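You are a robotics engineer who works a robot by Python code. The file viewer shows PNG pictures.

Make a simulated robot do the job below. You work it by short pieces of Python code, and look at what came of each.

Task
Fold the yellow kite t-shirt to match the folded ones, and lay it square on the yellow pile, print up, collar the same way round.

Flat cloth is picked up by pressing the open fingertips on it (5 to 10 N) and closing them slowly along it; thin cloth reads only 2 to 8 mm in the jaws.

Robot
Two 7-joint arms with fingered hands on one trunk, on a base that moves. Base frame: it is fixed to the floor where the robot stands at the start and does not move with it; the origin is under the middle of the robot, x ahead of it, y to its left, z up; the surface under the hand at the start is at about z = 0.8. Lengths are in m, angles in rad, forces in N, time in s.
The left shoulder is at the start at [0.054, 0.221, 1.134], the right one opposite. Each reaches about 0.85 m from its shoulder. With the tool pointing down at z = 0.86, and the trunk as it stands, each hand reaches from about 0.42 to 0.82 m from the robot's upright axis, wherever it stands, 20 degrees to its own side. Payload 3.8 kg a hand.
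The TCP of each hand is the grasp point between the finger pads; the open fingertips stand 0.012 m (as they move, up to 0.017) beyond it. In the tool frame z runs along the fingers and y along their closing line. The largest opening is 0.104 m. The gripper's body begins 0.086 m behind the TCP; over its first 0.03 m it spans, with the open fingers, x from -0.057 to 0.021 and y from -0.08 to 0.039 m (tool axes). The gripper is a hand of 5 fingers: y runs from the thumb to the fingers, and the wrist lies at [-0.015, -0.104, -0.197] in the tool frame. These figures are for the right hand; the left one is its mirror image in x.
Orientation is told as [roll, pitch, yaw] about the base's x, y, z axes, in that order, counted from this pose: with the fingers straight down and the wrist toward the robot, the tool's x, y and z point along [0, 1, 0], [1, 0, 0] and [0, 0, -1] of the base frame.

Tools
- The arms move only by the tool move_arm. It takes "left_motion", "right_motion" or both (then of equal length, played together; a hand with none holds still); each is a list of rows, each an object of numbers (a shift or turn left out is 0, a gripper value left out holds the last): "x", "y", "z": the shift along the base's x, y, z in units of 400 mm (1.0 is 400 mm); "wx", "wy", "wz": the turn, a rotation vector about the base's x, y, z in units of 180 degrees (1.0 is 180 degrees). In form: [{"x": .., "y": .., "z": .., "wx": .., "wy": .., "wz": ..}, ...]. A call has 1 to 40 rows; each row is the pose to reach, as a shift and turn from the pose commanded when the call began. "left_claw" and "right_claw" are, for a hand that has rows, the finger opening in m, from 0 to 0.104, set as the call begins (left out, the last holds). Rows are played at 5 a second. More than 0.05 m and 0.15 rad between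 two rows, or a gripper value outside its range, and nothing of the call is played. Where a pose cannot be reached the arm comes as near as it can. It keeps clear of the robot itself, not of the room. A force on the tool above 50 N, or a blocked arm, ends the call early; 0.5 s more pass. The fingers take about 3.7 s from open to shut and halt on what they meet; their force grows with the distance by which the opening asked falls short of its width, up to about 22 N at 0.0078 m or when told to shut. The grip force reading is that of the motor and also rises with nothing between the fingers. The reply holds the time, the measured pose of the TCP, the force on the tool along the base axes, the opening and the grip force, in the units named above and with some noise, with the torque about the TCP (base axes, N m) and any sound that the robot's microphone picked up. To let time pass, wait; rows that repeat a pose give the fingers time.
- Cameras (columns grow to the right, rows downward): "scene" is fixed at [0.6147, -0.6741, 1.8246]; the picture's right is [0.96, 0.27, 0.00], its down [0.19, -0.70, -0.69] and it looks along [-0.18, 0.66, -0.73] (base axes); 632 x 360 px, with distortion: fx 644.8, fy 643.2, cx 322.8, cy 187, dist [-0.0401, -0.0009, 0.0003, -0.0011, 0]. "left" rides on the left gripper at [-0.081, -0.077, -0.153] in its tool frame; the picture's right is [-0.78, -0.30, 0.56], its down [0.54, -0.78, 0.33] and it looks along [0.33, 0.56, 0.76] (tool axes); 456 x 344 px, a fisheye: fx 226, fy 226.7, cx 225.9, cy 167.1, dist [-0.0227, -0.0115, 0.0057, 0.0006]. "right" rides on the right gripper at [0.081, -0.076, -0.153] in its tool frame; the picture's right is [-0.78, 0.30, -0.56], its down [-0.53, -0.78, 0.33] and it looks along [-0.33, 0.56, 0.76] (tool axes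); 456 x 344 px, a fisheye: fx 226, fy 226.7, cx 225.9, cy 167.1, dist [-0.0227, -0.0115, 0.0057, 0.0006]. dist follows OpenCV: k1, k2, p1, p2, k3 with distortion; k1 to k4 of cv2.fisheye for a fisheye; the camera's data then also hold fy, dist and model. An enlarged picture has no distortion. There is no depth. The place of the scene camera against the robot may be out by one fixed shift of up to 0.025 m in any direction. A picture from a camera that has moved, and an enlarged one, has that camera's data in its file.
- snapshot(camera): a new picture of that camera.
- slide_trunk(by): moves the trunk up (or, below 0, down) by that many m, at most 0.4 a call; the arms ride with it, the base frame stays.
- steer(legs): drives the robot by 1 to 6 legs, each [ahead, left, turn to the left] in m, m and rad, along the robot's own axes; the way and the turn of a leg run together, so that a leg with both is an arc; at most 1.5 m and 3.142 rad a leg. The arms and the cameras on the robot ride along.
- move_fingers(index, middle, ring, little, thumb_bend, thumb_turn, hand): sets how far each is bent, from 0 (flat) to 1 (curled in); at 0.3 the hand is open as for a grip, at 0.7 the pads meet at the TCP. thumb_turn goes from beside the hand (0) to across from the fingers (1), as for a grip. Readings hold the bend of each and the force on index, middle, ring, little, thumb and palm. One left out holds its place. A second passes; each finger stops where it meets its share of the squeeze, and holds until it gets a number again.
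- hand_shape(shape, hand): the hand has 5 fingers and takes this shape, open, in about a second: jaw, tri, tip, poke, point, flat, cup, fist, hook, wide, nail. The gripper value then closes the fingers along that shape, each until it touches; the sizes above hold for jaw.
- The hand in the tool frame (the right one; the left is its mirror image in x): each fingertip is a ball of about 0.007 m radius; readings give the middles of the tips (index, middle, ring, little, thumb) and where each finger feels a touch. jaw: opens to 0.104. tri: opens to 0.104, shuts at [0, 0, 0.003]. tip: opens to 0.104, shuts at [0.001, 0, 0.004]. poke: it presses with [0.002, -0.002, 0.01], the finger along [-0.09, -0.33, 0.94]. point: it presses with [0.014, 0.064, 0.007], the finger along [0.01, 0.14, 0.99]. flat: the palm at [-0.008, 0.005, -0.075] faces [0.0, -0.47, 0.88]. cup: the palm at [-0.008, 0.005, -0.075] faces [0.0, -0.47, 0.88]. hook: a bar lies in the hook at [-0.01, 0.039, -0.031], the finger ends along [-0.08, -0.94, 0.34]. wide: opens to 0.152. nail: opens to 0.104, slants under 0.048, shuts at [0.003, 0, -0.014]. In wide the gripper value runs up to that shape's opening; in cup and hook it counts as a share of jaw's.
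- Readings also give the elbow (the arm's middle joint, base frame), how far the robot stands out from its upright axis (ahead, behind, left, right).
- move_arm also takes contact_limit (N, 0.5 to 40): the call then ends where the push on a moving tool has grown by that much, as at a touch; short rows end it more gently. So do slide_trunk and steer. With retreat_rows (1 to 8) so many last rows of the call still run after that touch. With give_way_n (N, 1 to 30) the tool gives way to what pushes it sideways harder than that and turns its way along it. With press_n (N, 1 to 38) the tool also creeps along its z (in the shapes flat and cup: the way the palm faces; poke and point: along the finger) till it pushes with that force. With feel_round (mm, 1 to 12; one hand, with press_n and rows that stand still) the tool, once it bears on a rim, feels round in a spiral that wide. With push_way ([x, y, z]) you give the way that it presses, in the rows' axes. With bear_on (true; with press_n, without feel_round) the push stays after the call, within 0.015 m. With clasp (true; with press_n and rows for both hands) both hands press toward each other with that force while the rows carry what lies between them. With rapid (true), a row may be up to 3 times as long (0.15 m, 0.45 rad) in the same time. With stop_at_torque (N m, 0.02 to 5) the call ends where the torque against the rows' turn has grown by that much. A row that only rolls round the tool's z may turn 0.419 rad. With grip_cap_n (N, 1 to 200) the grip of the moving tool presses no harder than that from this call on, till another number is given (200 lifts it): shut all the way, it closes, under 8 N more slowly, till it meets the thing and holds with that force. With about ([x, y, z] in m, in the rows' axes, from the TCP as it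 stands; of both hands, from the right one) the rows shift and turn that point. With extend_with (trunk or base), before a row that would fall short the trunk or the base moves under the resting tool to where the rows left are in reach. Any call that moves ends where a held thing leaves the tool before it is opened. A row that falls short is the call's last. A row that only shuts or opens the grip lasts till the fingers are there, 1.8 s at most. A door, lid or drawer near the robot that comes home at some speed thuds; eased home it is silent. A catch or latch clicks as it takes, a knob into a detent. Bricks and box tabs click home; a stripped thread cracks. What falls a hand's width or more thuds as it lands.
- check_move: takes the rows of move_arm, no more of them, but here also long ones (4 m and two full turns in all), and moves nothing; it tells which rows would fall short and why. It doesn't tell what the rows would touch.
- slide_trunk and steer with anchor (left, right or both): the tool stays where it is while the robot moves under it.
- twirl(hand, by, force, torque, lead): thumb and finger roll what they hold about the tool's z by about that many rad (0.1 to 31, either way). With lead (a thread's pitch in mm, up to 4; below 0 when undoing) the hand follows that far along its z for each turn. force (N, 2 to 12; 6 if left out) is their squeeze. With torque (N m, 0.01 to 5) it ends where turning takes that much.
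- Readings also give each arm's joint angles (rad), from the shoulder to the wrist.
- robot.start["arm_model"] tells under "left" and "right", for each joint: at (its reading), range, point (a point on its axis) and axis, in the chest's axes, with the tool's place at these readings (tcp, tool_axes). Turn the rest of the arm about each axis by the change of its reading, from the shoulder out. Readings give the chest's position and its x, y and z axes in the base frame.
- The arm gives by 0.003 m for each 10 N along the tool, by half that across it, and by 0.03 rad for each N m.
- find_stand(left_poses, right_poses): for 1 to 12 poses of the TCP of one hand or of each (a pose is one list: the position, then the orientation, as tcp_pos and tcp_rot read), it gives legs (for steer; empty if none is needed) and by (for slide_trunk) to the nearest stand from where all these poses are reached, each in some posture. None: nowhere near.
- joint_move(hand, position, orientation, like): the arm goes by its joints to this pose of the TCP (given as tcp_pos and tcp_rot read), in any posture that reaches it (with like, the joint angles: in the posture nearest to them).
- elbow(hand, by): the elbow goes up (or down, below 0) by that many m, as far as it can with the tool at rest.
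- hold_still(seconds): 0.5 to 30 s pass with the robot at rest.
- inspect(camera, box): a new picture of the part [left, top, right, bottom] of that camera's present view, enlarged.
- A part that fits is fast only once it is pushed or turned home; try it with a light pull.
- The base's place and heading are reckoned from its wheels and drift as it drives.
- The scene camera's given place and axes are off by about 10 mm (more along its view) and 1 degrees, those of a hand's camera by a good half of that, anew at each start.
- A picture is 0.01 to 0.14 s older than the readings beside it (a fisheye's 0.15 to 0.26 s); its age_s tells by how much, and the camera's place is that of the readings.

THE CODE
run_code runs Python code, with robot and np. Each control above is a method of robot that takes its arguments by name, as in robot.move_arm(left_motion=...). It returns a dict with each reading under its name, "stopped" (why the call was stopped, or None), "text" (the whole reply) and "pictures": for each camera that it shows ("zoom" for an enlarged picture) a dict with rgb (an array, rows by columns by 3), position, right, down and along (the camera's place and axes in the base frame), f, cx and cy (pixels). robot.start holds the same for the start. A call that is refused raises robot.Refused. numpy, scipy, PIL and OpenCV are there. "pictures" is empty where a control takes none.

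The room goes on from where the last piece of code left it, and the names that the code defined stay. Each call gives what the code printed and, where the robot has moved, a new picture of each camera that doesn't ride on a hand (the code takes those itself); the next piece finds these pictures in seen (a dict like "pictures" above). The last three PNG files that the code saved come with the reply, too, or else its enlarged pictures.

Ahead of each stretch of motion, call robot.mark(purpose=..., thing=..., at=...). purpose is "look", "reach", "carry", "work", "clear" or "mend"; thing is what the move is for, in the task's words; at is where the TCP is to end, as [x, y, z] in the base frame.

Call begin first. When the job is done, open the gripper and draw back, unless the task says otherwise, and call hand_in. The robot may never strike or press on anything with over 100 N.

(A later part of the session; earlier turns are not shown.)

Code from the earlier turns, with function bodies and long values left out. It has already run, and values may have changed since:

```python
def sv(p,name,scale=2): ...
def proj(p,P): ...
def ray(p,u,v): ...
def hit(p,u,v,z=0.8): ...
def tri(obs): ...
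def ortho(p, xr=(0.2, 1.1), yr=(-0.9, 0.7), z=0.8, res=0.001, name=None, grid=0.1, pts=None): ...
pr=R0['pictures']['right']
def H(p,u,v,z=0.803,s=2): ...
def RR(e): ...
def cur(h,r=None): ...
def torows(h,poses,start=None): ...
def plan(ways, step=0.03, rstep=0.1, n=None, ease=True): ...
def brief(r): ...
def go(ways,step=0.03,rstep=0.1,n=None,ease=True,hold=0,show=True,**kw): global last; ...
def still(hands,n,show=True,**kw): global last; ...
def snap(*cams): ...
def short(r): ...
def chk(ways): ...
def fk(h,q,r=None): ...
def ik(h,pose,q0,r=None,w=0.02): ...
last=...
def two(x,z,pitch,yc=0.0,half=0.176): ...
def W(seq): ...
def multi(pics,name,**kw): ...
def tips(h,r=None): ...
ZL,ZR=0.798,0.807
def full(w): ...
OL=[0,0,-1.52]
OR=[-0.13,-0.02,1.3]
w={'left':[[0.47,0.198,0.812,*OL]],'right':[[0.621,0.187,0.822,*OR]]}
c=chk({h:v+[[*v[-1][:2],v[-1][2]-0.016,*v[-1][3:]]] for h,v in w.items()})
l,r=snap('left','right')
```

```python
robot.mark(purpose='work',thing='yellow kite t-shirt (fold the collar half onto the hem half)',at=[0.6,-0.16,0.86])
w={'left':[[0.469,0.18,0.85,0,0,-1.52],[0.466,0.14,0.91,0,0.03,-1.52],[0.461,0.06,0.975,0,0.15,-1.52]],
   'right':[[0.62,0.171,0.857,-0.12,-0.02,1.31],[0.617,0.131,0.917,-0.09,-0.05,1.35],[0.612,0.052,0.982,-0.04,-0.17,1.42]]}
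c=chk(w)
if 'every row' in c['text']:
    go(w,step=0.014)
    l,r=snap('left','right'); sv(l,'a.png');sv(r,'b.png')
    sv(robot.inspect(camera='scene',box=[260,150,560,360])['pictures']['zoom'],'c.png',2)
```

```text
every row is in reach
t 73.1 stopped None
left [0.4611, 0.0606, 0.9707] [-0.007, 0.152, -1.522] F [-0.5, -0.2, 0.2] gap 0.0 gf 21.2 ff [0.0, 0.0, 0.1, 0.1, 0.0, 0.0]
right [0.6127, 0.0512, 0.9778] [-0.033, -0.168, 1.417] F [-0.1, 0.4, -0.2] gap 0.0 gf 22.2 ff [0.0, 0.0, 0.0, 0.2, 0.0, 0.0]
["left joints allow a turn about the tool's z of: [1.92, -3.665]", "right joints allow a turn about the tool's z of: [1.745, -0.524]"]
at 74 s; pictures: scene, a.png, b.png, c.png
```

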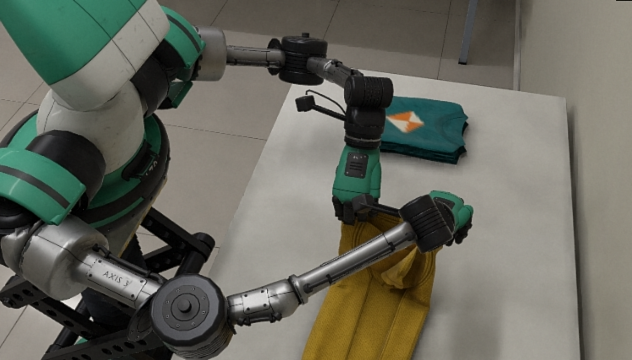

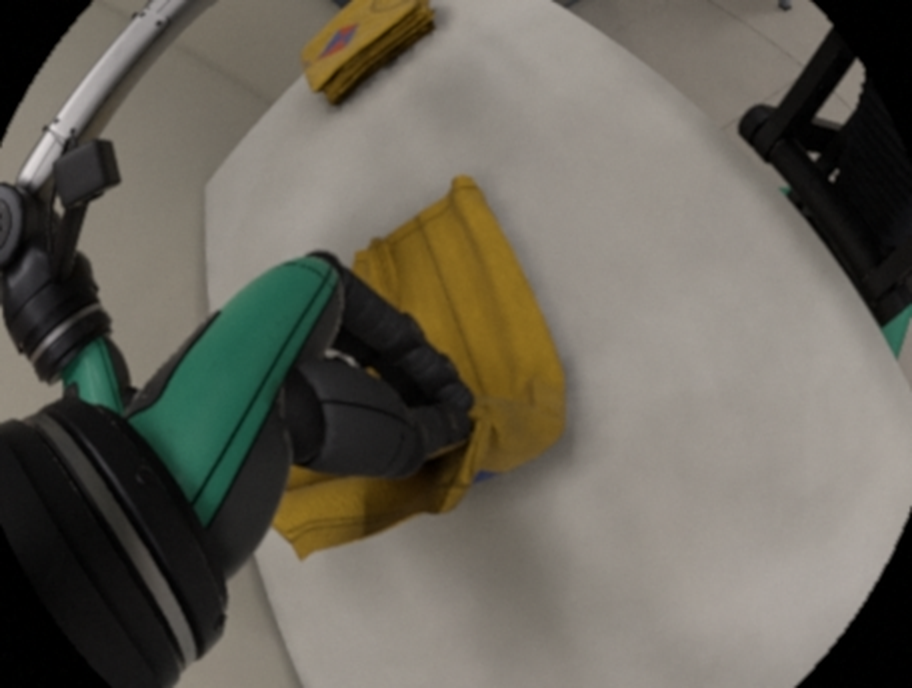

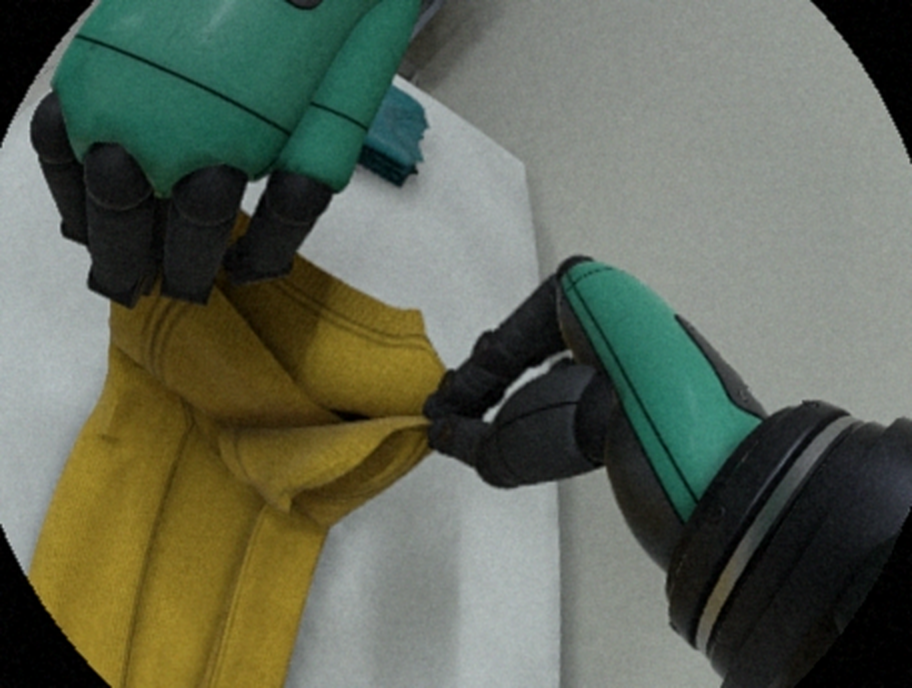

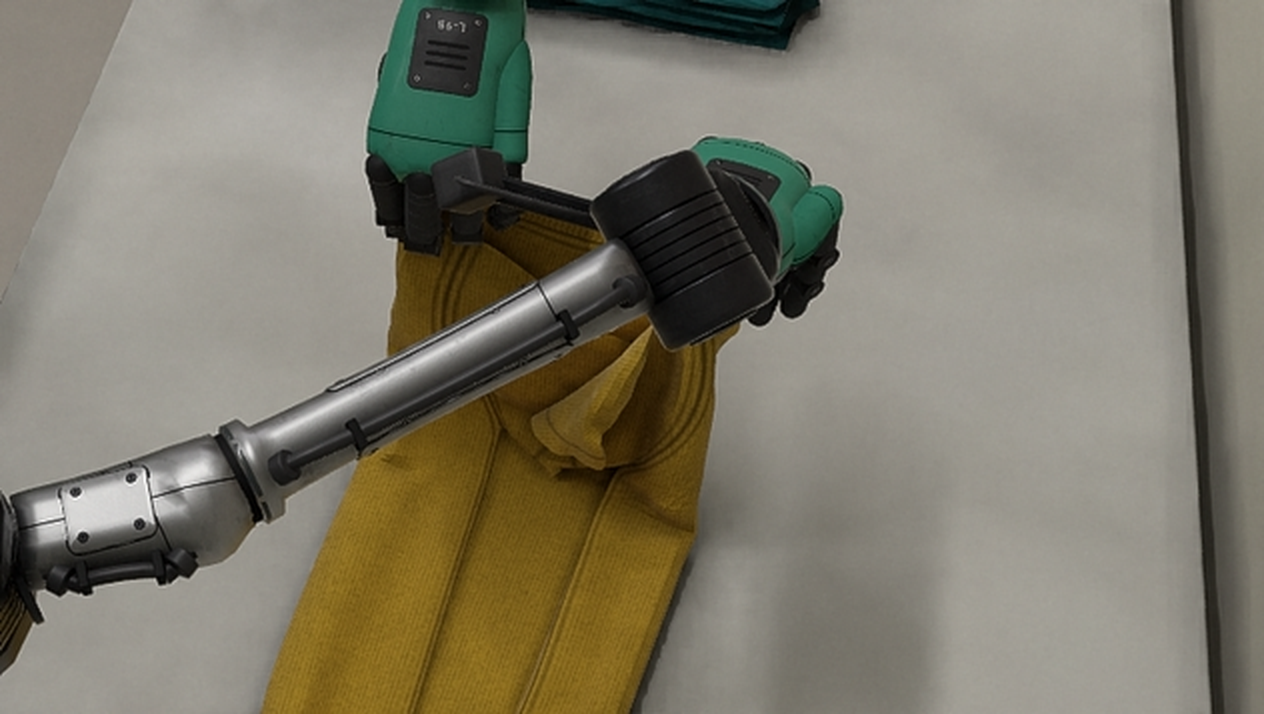

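```python
zl=robot.inspect(camera='left',box=[160,70,300,210])['pictures']['zoom'];sv(zl,'b.png',2)
ortho(zl,xr=(0.38,0.7),yr=(-0.28,0.15),z=ZL+0.003,res=0.0005,name='a.png',grid=0.05)
zy=robot.inspect(camera='left',box=[140,0,230,70])['pictures']['zoom'];sv(zy,'c.png',2); ZY1=zy
```

```text
at 79 s; pictures: b.png, a.png, c.png
```

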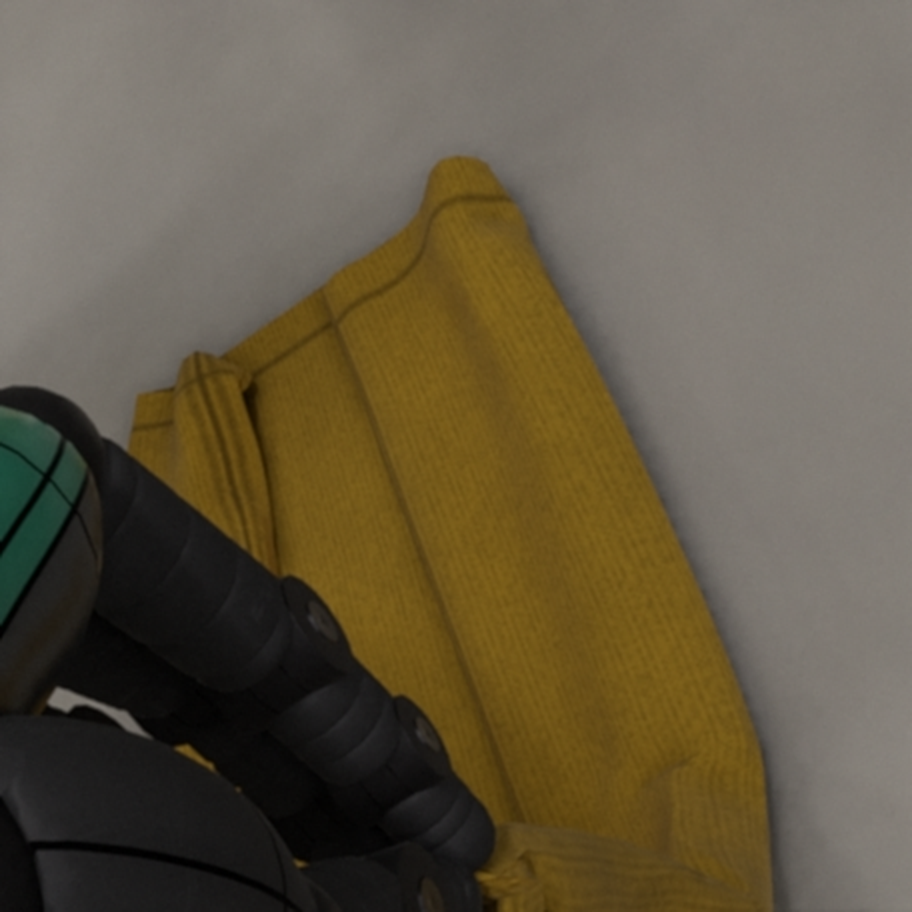

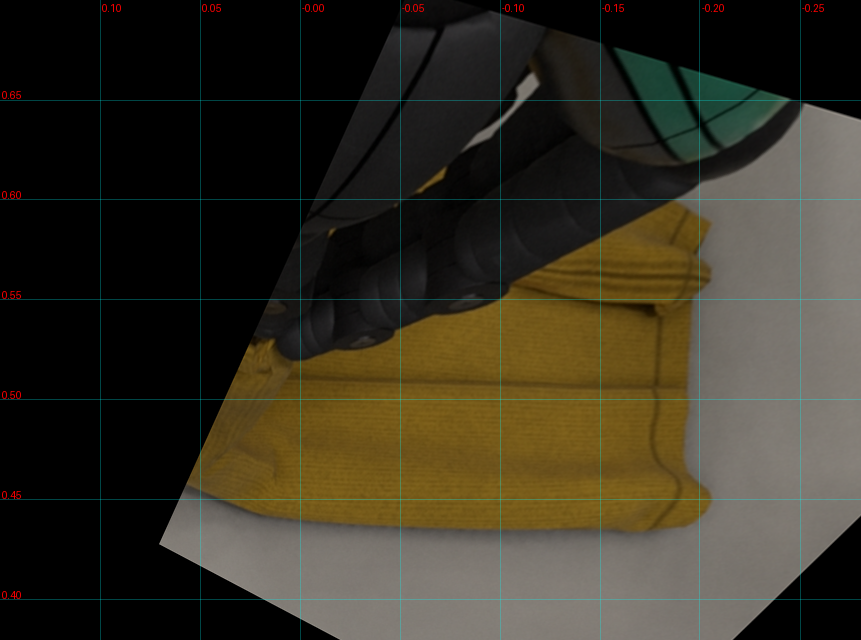

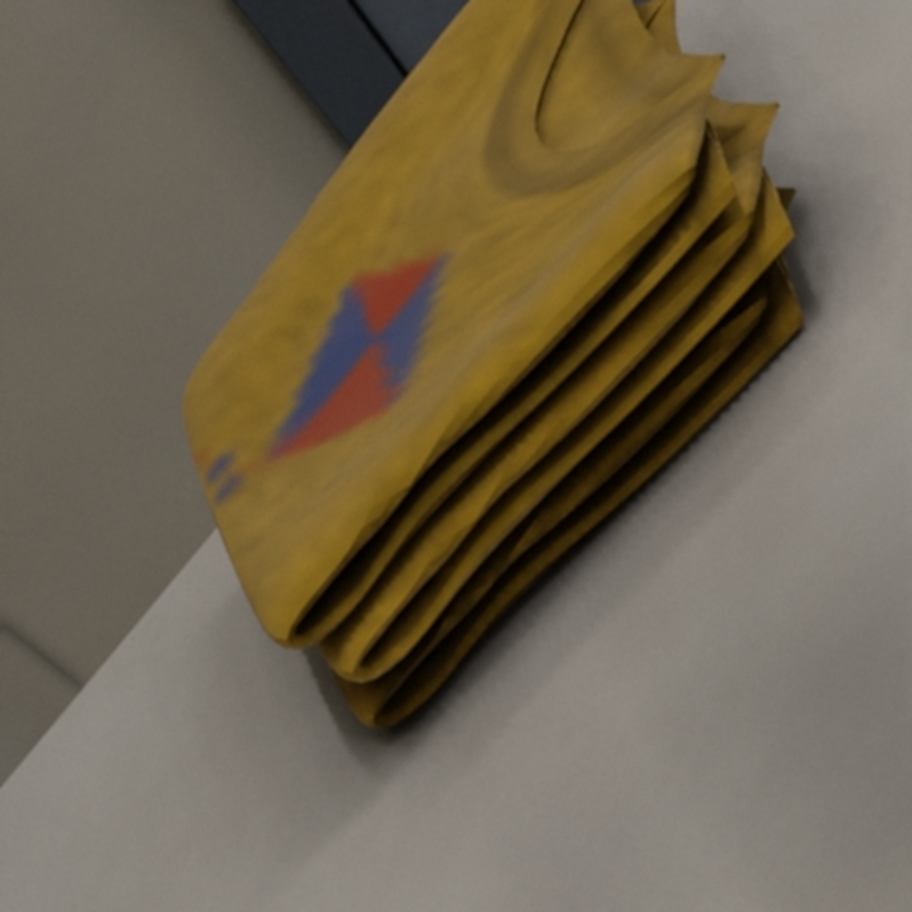

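```python
w={'left':[[0.458,0.01,0.985,0,0.25,-1.52],[0.455,-0.06,0.955,0,0.4,-1.52],[0.452,-0.125,0.895,0,0.52,-1.52],[0.451,-0.168,0.84,0,0.58,-1.52]],
   'right':[[0.61,0.008,0.992,-0.02,-0.27,1.47],[0.607,-0.056,0.962,0,-0.45,1.53],[0.604,-0.117,0.902,0,-0.62,1.57],[0.602,-0.158,0.849,0,-0.72,1.6]]}
c=chk({'left':w['left']+[[0.451,-0.2,0.85,0,0.45,-1.52]],'right':w['right']+[[0.602,-0.2,0.86,0,-0.6,1.6]]})
if 'every row' in c['text']:
    go(w,step=0.018)
    l,r=snap('left','right'); sv(l,'a.png');sv(r,'b.png')
    sv(robot.inspect(camera='scene',box=[260,190,500,360])['pictures']['zoom'],'c.png',2)
```

```text
every row is in reach
t 87.4 stopped None
left [0.4504, -0.1674, 0.84] [0.005, 0.579, -1.517] F [-1.3, 0.7, 0.7] gap 0.0 gf 21.9 ff [0.1, 0.0, 0.1, 0.0, 0.0, 0.1]
right [0.602, -0.1575, 0.8495] [0.002, -0.72, 1.602] F [0.0, 0.5, -0.2] gap 0.0 gf 22.1 ff [0.0, 0.1, 0.0, 0.1, 0.0, 0.0]
["left joints allow a turn about the tool's z of: [0.175, -1.047]", "right joints allow a turn about the tool's z of: [1.396, 0.0]"]
at 88 s; pictures: scene, a.png, b.png, c.png
```

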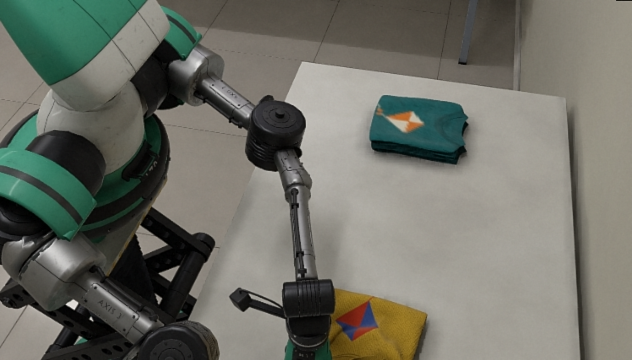

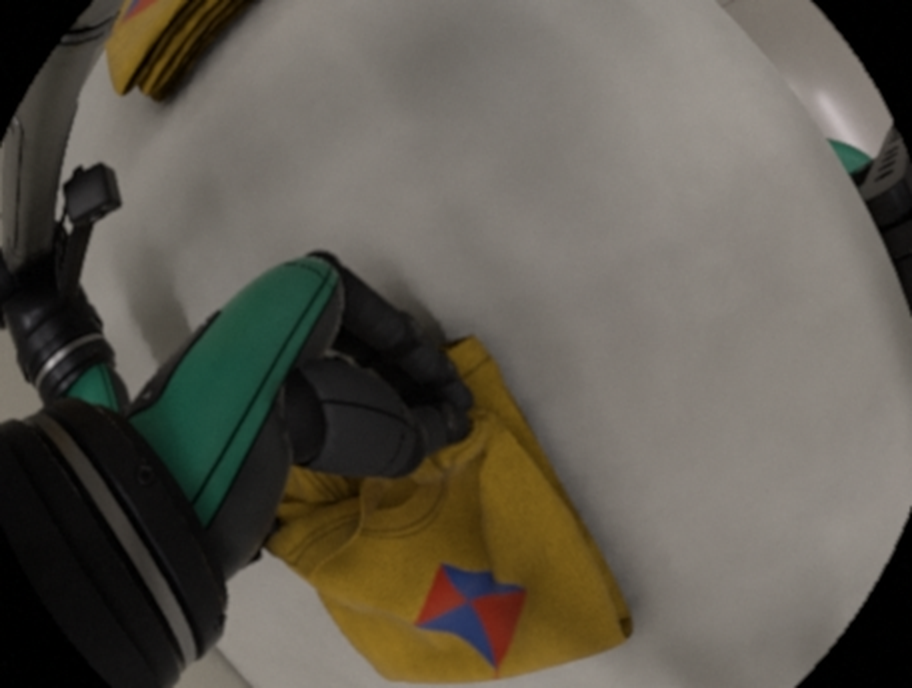

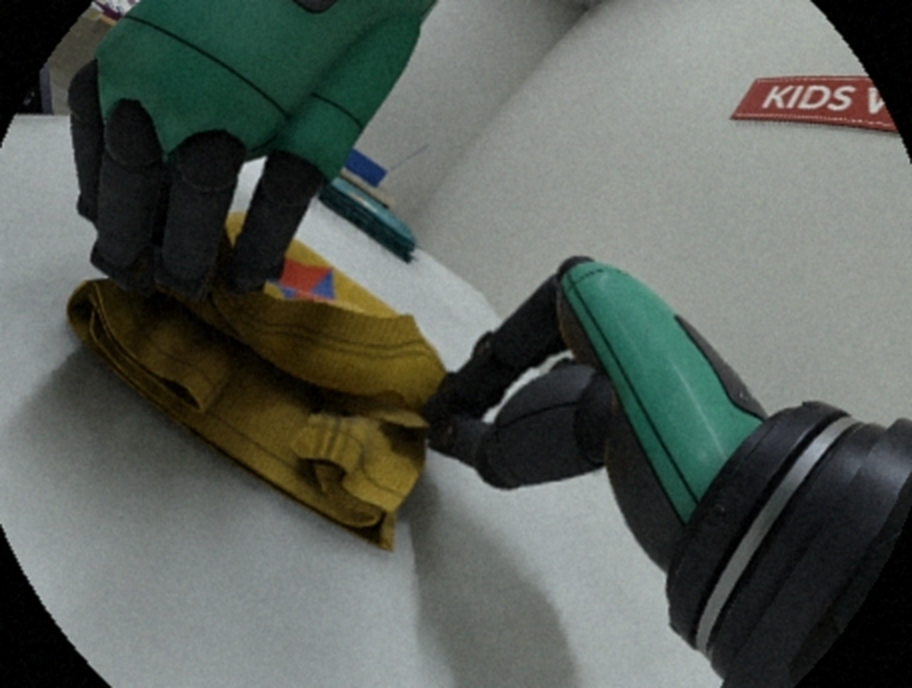

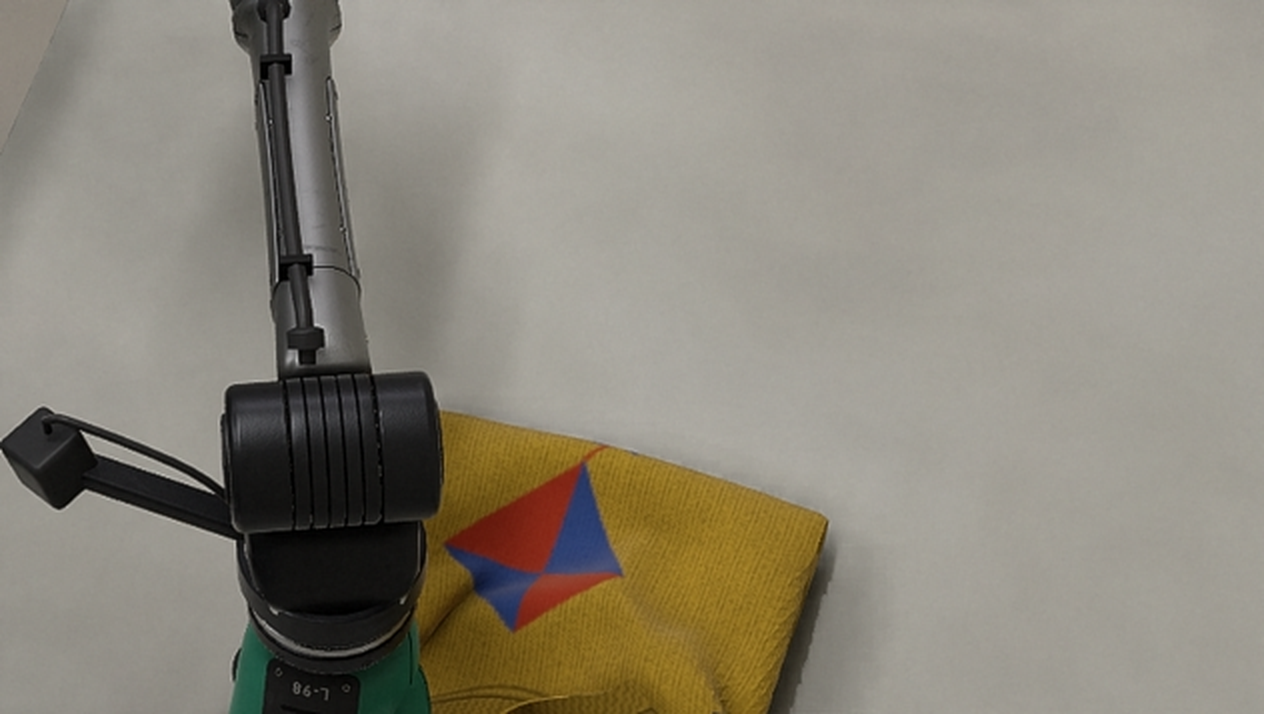

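```python
zl=robot.inspect(camera='left',box=[130,150,330,344])['pictures']['zoom'];sv(zl,'b.png',2)
multi([zl],'a.png',xr=(0.38,0.68),yr=(-0.26,0.1),z=0.82,res=0.0004,grid=0.05)
zr=robot.inspect(camera='right',box=[30,110,240,290])['pictures']['zoom'];sv(zr,'c.png',2)
print('hem far corner',hit(r,392/2,549/2,0.805),'hem near',hit(r,85/2,345/2,0.805))
```

```text
hem far corner [ 0.60121614 -0.19744858  0.805     ] hem near [ 0.46256841 -0.19102537  0.805     ]
at 88 s; pictures: b.png, a.png, c.png
```

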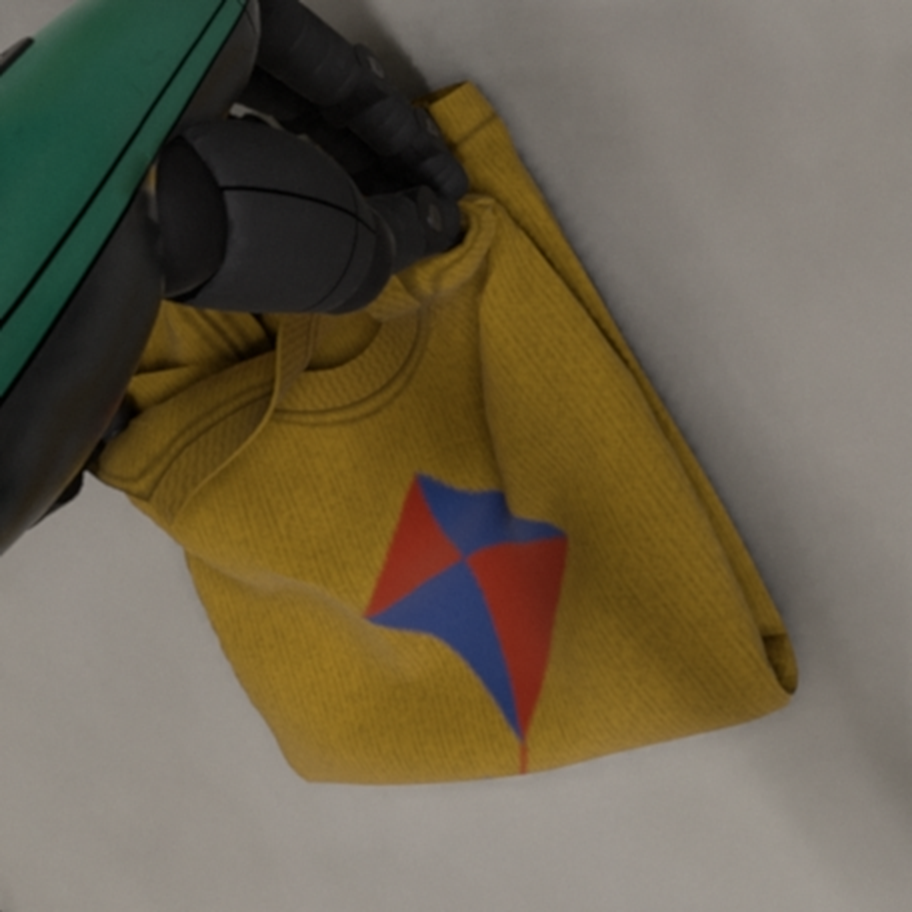

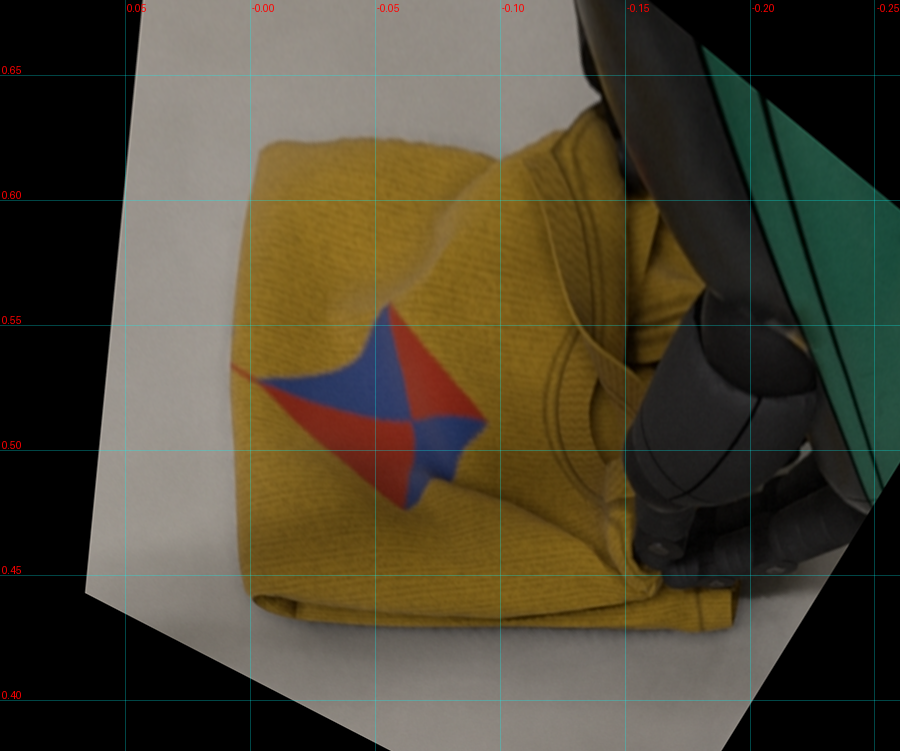

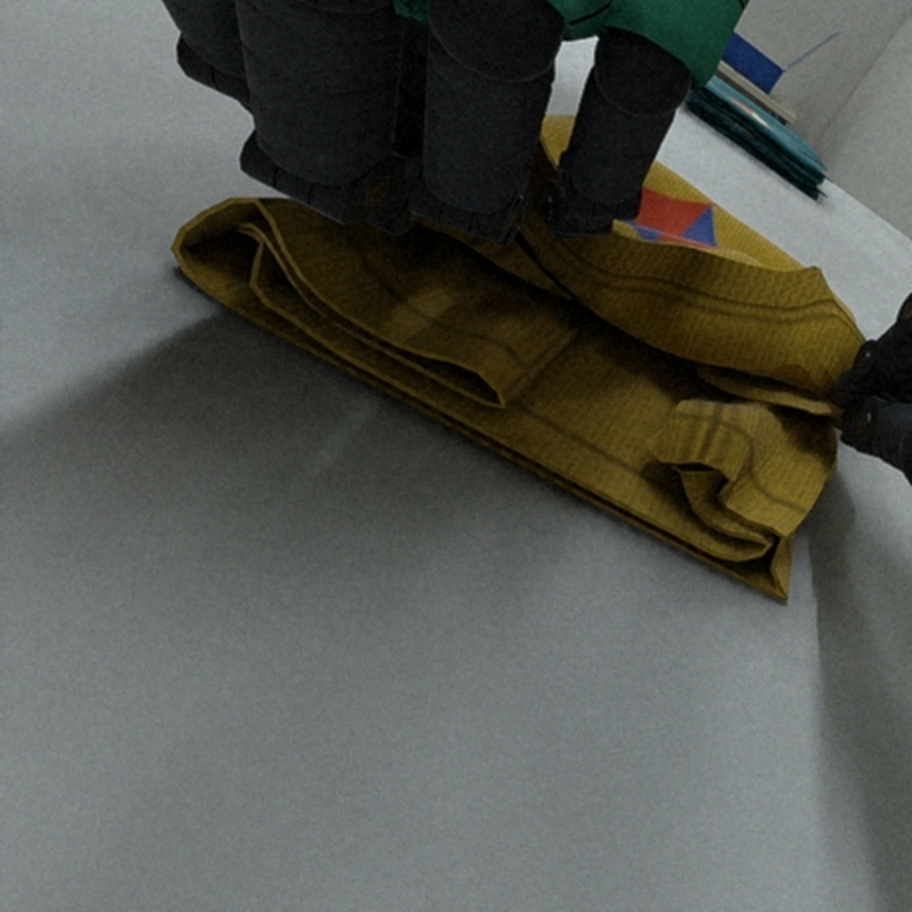

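```python
robot.mark(purpose='clear',thing='yellow kite t-shirt (half fold)',at=[0.602,-0.225,0.87])
go({'left':[[0.449,-0.178,0.838,0,0.56,-1.52]],'right':[[0.602,-0.17,0.847,0,-0.72,1.6]]},n=5,ease=False,left_claw=0.016,right_claw=0.016,show=False)
w={'left':[[0.449,-0.2,0.843,0,0.45,-1.52],[0.449,-0.222,0.865,0,0.25,-1.45]],'right':[[0.602,-0.2,0.852,0,-0.65,1.6],[0.602,-0.228,0.875,0,-0.45,1.5]]}
c=chk(w)
if 'every row' in c['text']:
    go(w,step=0.012,rstep=0.07)
l,r=snap('left','right'); sv(l,'a.png');sv(r,'b.png')
sv(robot.inspect(camera='scene',box=[290,260,450,360])['pictures']['zoom'],'c.png',2)
```

```text
right hand would fall short: row 1 (row 1: the arm is stretched; short by 0.031 m and 0.07 rad; another posture of the arm reaches the last pose; with extend_with the robot looks for a place from which the rows are in reach)
at 90 s; pictures: scene, a.png, b.png, c.png
```

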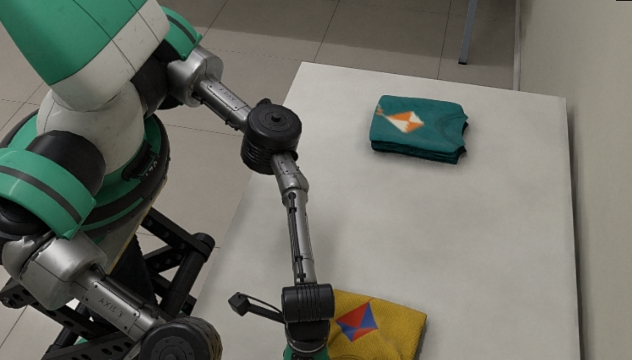

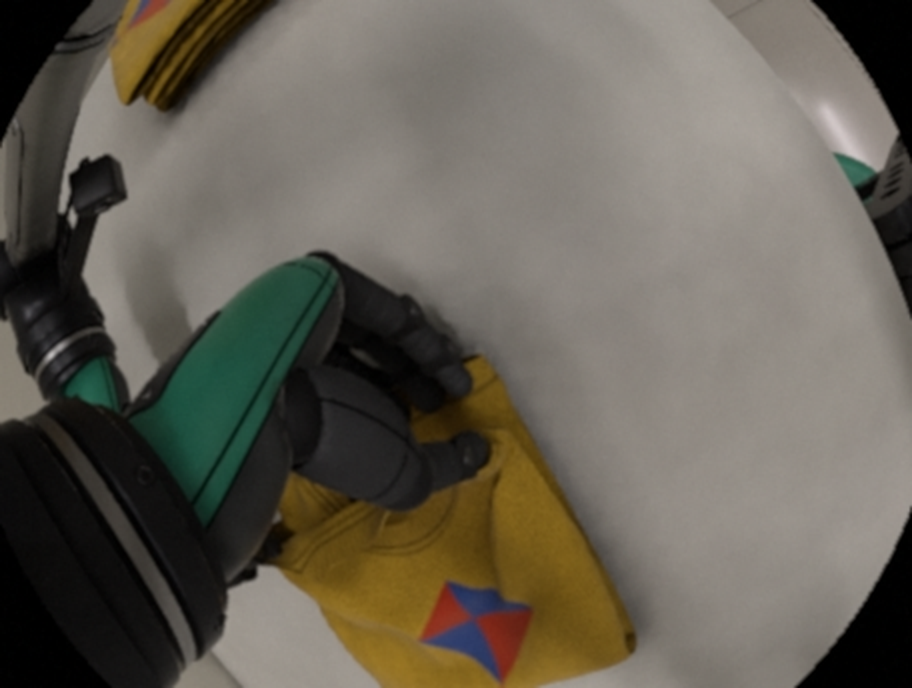

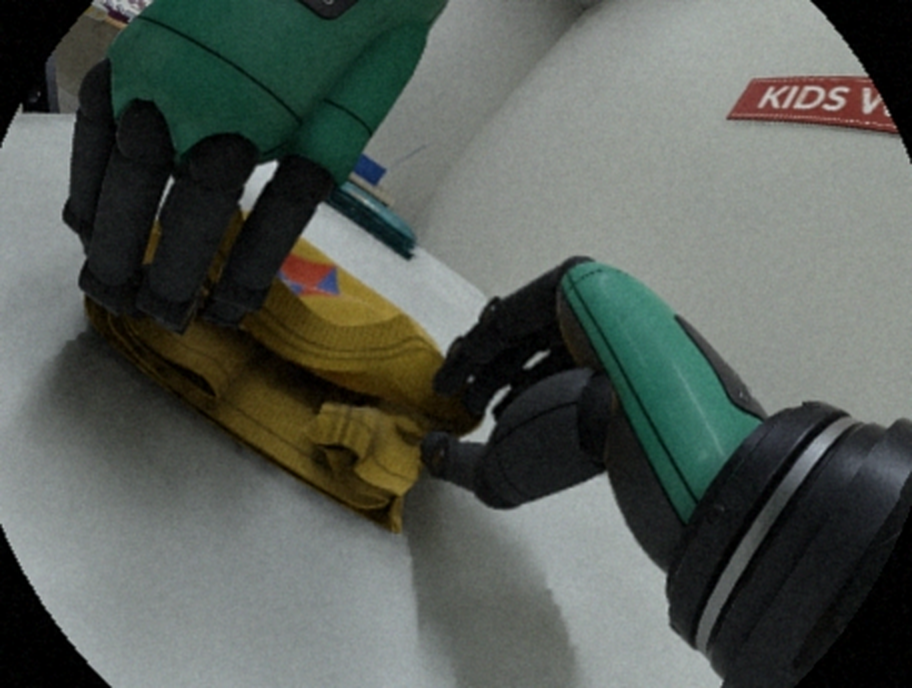

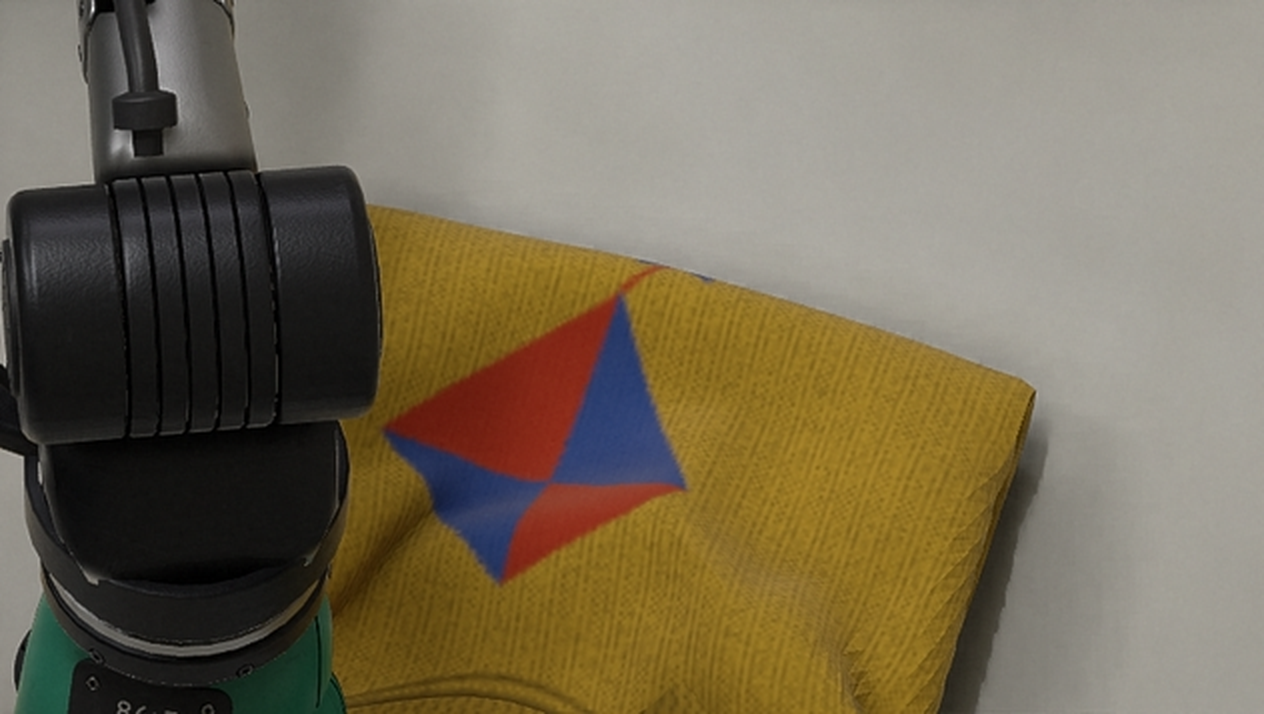

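```python
brief(last); print(last['right_joint angles'],last['left_joint angles'])
w={'left':[[0.449,-0.2,0.843,0,0.45,-1.52],[0.449,-0.222,0.865,0,0.25,-1.45]],'right':[[0.6,-0.198,0.851,0,-0.62,1.48],[0.597,-0.228,0.875,0,-0.45,1.3]]}
c=chk(w)
if 'every row' in c['text']:
    go(w,step=0.012,rstep=0.07)
l,r=snap('left','right'); sv(l,'a.png');sv(r,'b.png')
sv(robot.inspect(camera='scene',box=[290,260,450,360])['pictures']['zoom'],'c.png',2)
```

```text
t 89.8 stopped None
left [0.4495, -0.1787, 0.8381] [-0.007, 0.558, -1.522] F [-1.5, 0.6, 0.8] gap 0.0168 gf 0.1 ff [0.0, 0.1, 0.0, 0.0, 0.0, 0.0]
right [0.5999, -0.1702, 0.8473] [0.002, -0.719, 1.599] F [-0.2, 0.5, -0.2] gap 0.0173 gf 0.1 ff [0.0, 0.0, 0.0, 0.0, 0.1, 0.1]
["left joints allow a turn about the tool's z of: [0.175, -0.873]", "right joints allow a turn about the tool's z of: [0.0, 0.0]"]
[1.302, 0.339, -0.857, 0.209, 2.255, -1.716, -1.892] [1.517, -0.33, -1.515, 0.853, 1.372, -1.454, -0.339]
every row is in reach
t 92.1 stopped None
left [0.4491, -0.2218, 0.8652] [0.003, 0.257, -1.454] F [-0.5, 0.3, 0.1] gap 0.0168 gf 0.1 ff [0.0, 0.0, 0.0, 0.1, 0.1, 0.0]
right [0.5988, -0.2274, 0.8747] [-0.002, -0.457, 1.297] F [0.0, 0.5, -0.3] gap 0.0173 gf 0.0 ff [0.0, 0.0, 0.0, 0.0, 0.1, 0.0]
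["left joints allow a turn about the tool's z of: [0.524, -1.222]", "right joints allow a turn about the tool's z of: [0.873, -0.698]"]
at 92 s; pictures: scene, a.png, b.png, c.png
```

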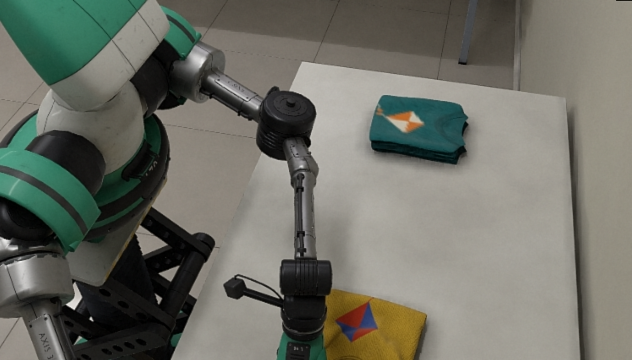

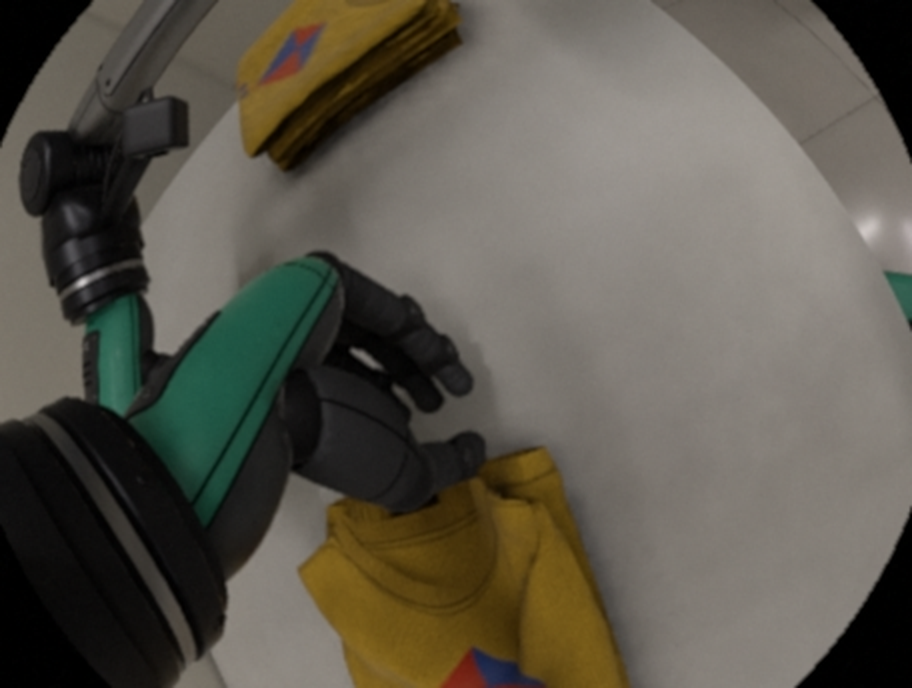

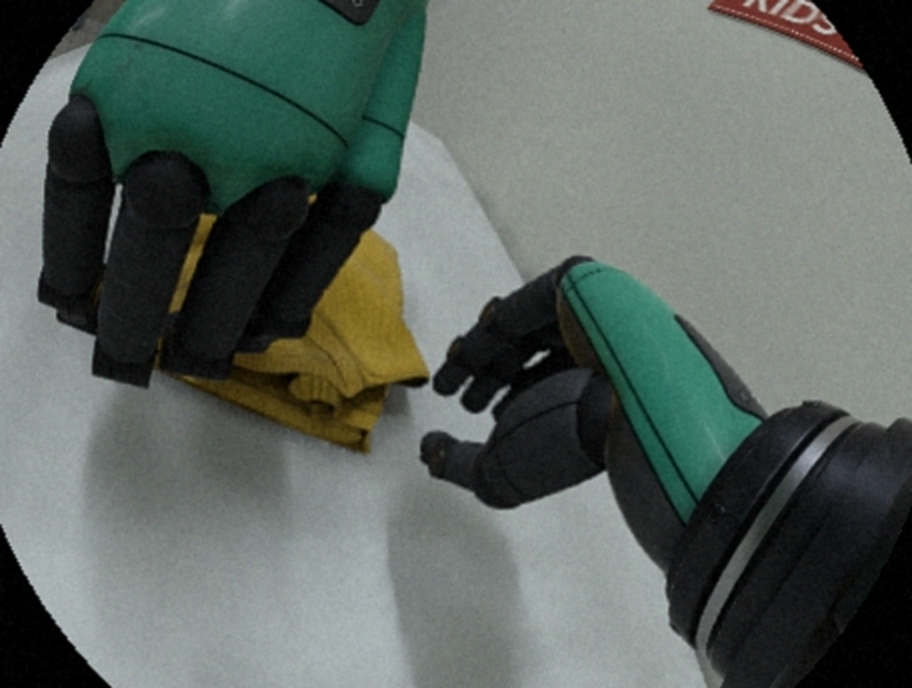

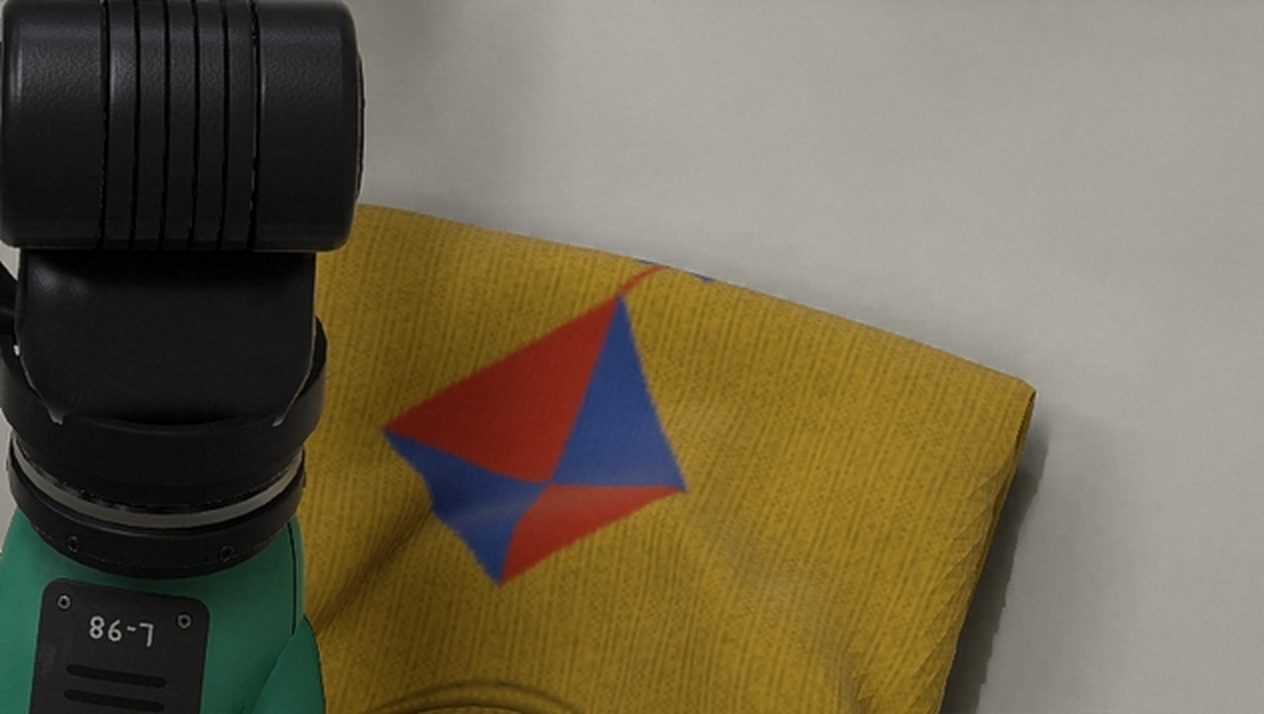

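```python
ZY2=robot.inspect(camera='left',box=[110,0,240,95])['pictures']['zoom'];sv(ZY2,'a.png',2)
ZY0=None
print(tri([(pr,564/2,630/2),(ZY1,376/2,339/2)]))
print(tri([(pr,578/2,587/2),(ZY1,272/2,459/2)]))
print(tri([(pr,559/2,659/2),(ZY1,446/2,255/2)]))
multi([ZY1,ZY2],'b.png',xr=(0.3,0.63),yr=(-0.74,-0.42),z=0.838,res=0.0005,grid=0.05)
zl=robot.inspect(camera='left',box=[140,210,330,344])['pictures']['zoom'];sv(zl,'c.png',2)
```

```text
(array([ 0.49216667, -0.59666484,  0.8277929 ]), [np.float64(0.000283695473649881), np.float64(0.0002836954736499407)])
(array([ 0.54885973, -0.60529751,  0.82347552]), [np.float64(0.0013761854408738247), np.float64(0.0013761854408737163)])
(array([ 0.45645749, -0.60523331,  0.82557655]), [np.float64(0.0008652340526799986), np.float64(0.0008652340526800827)])
at 92 s; pictures: a.png, b.png, c.png
```

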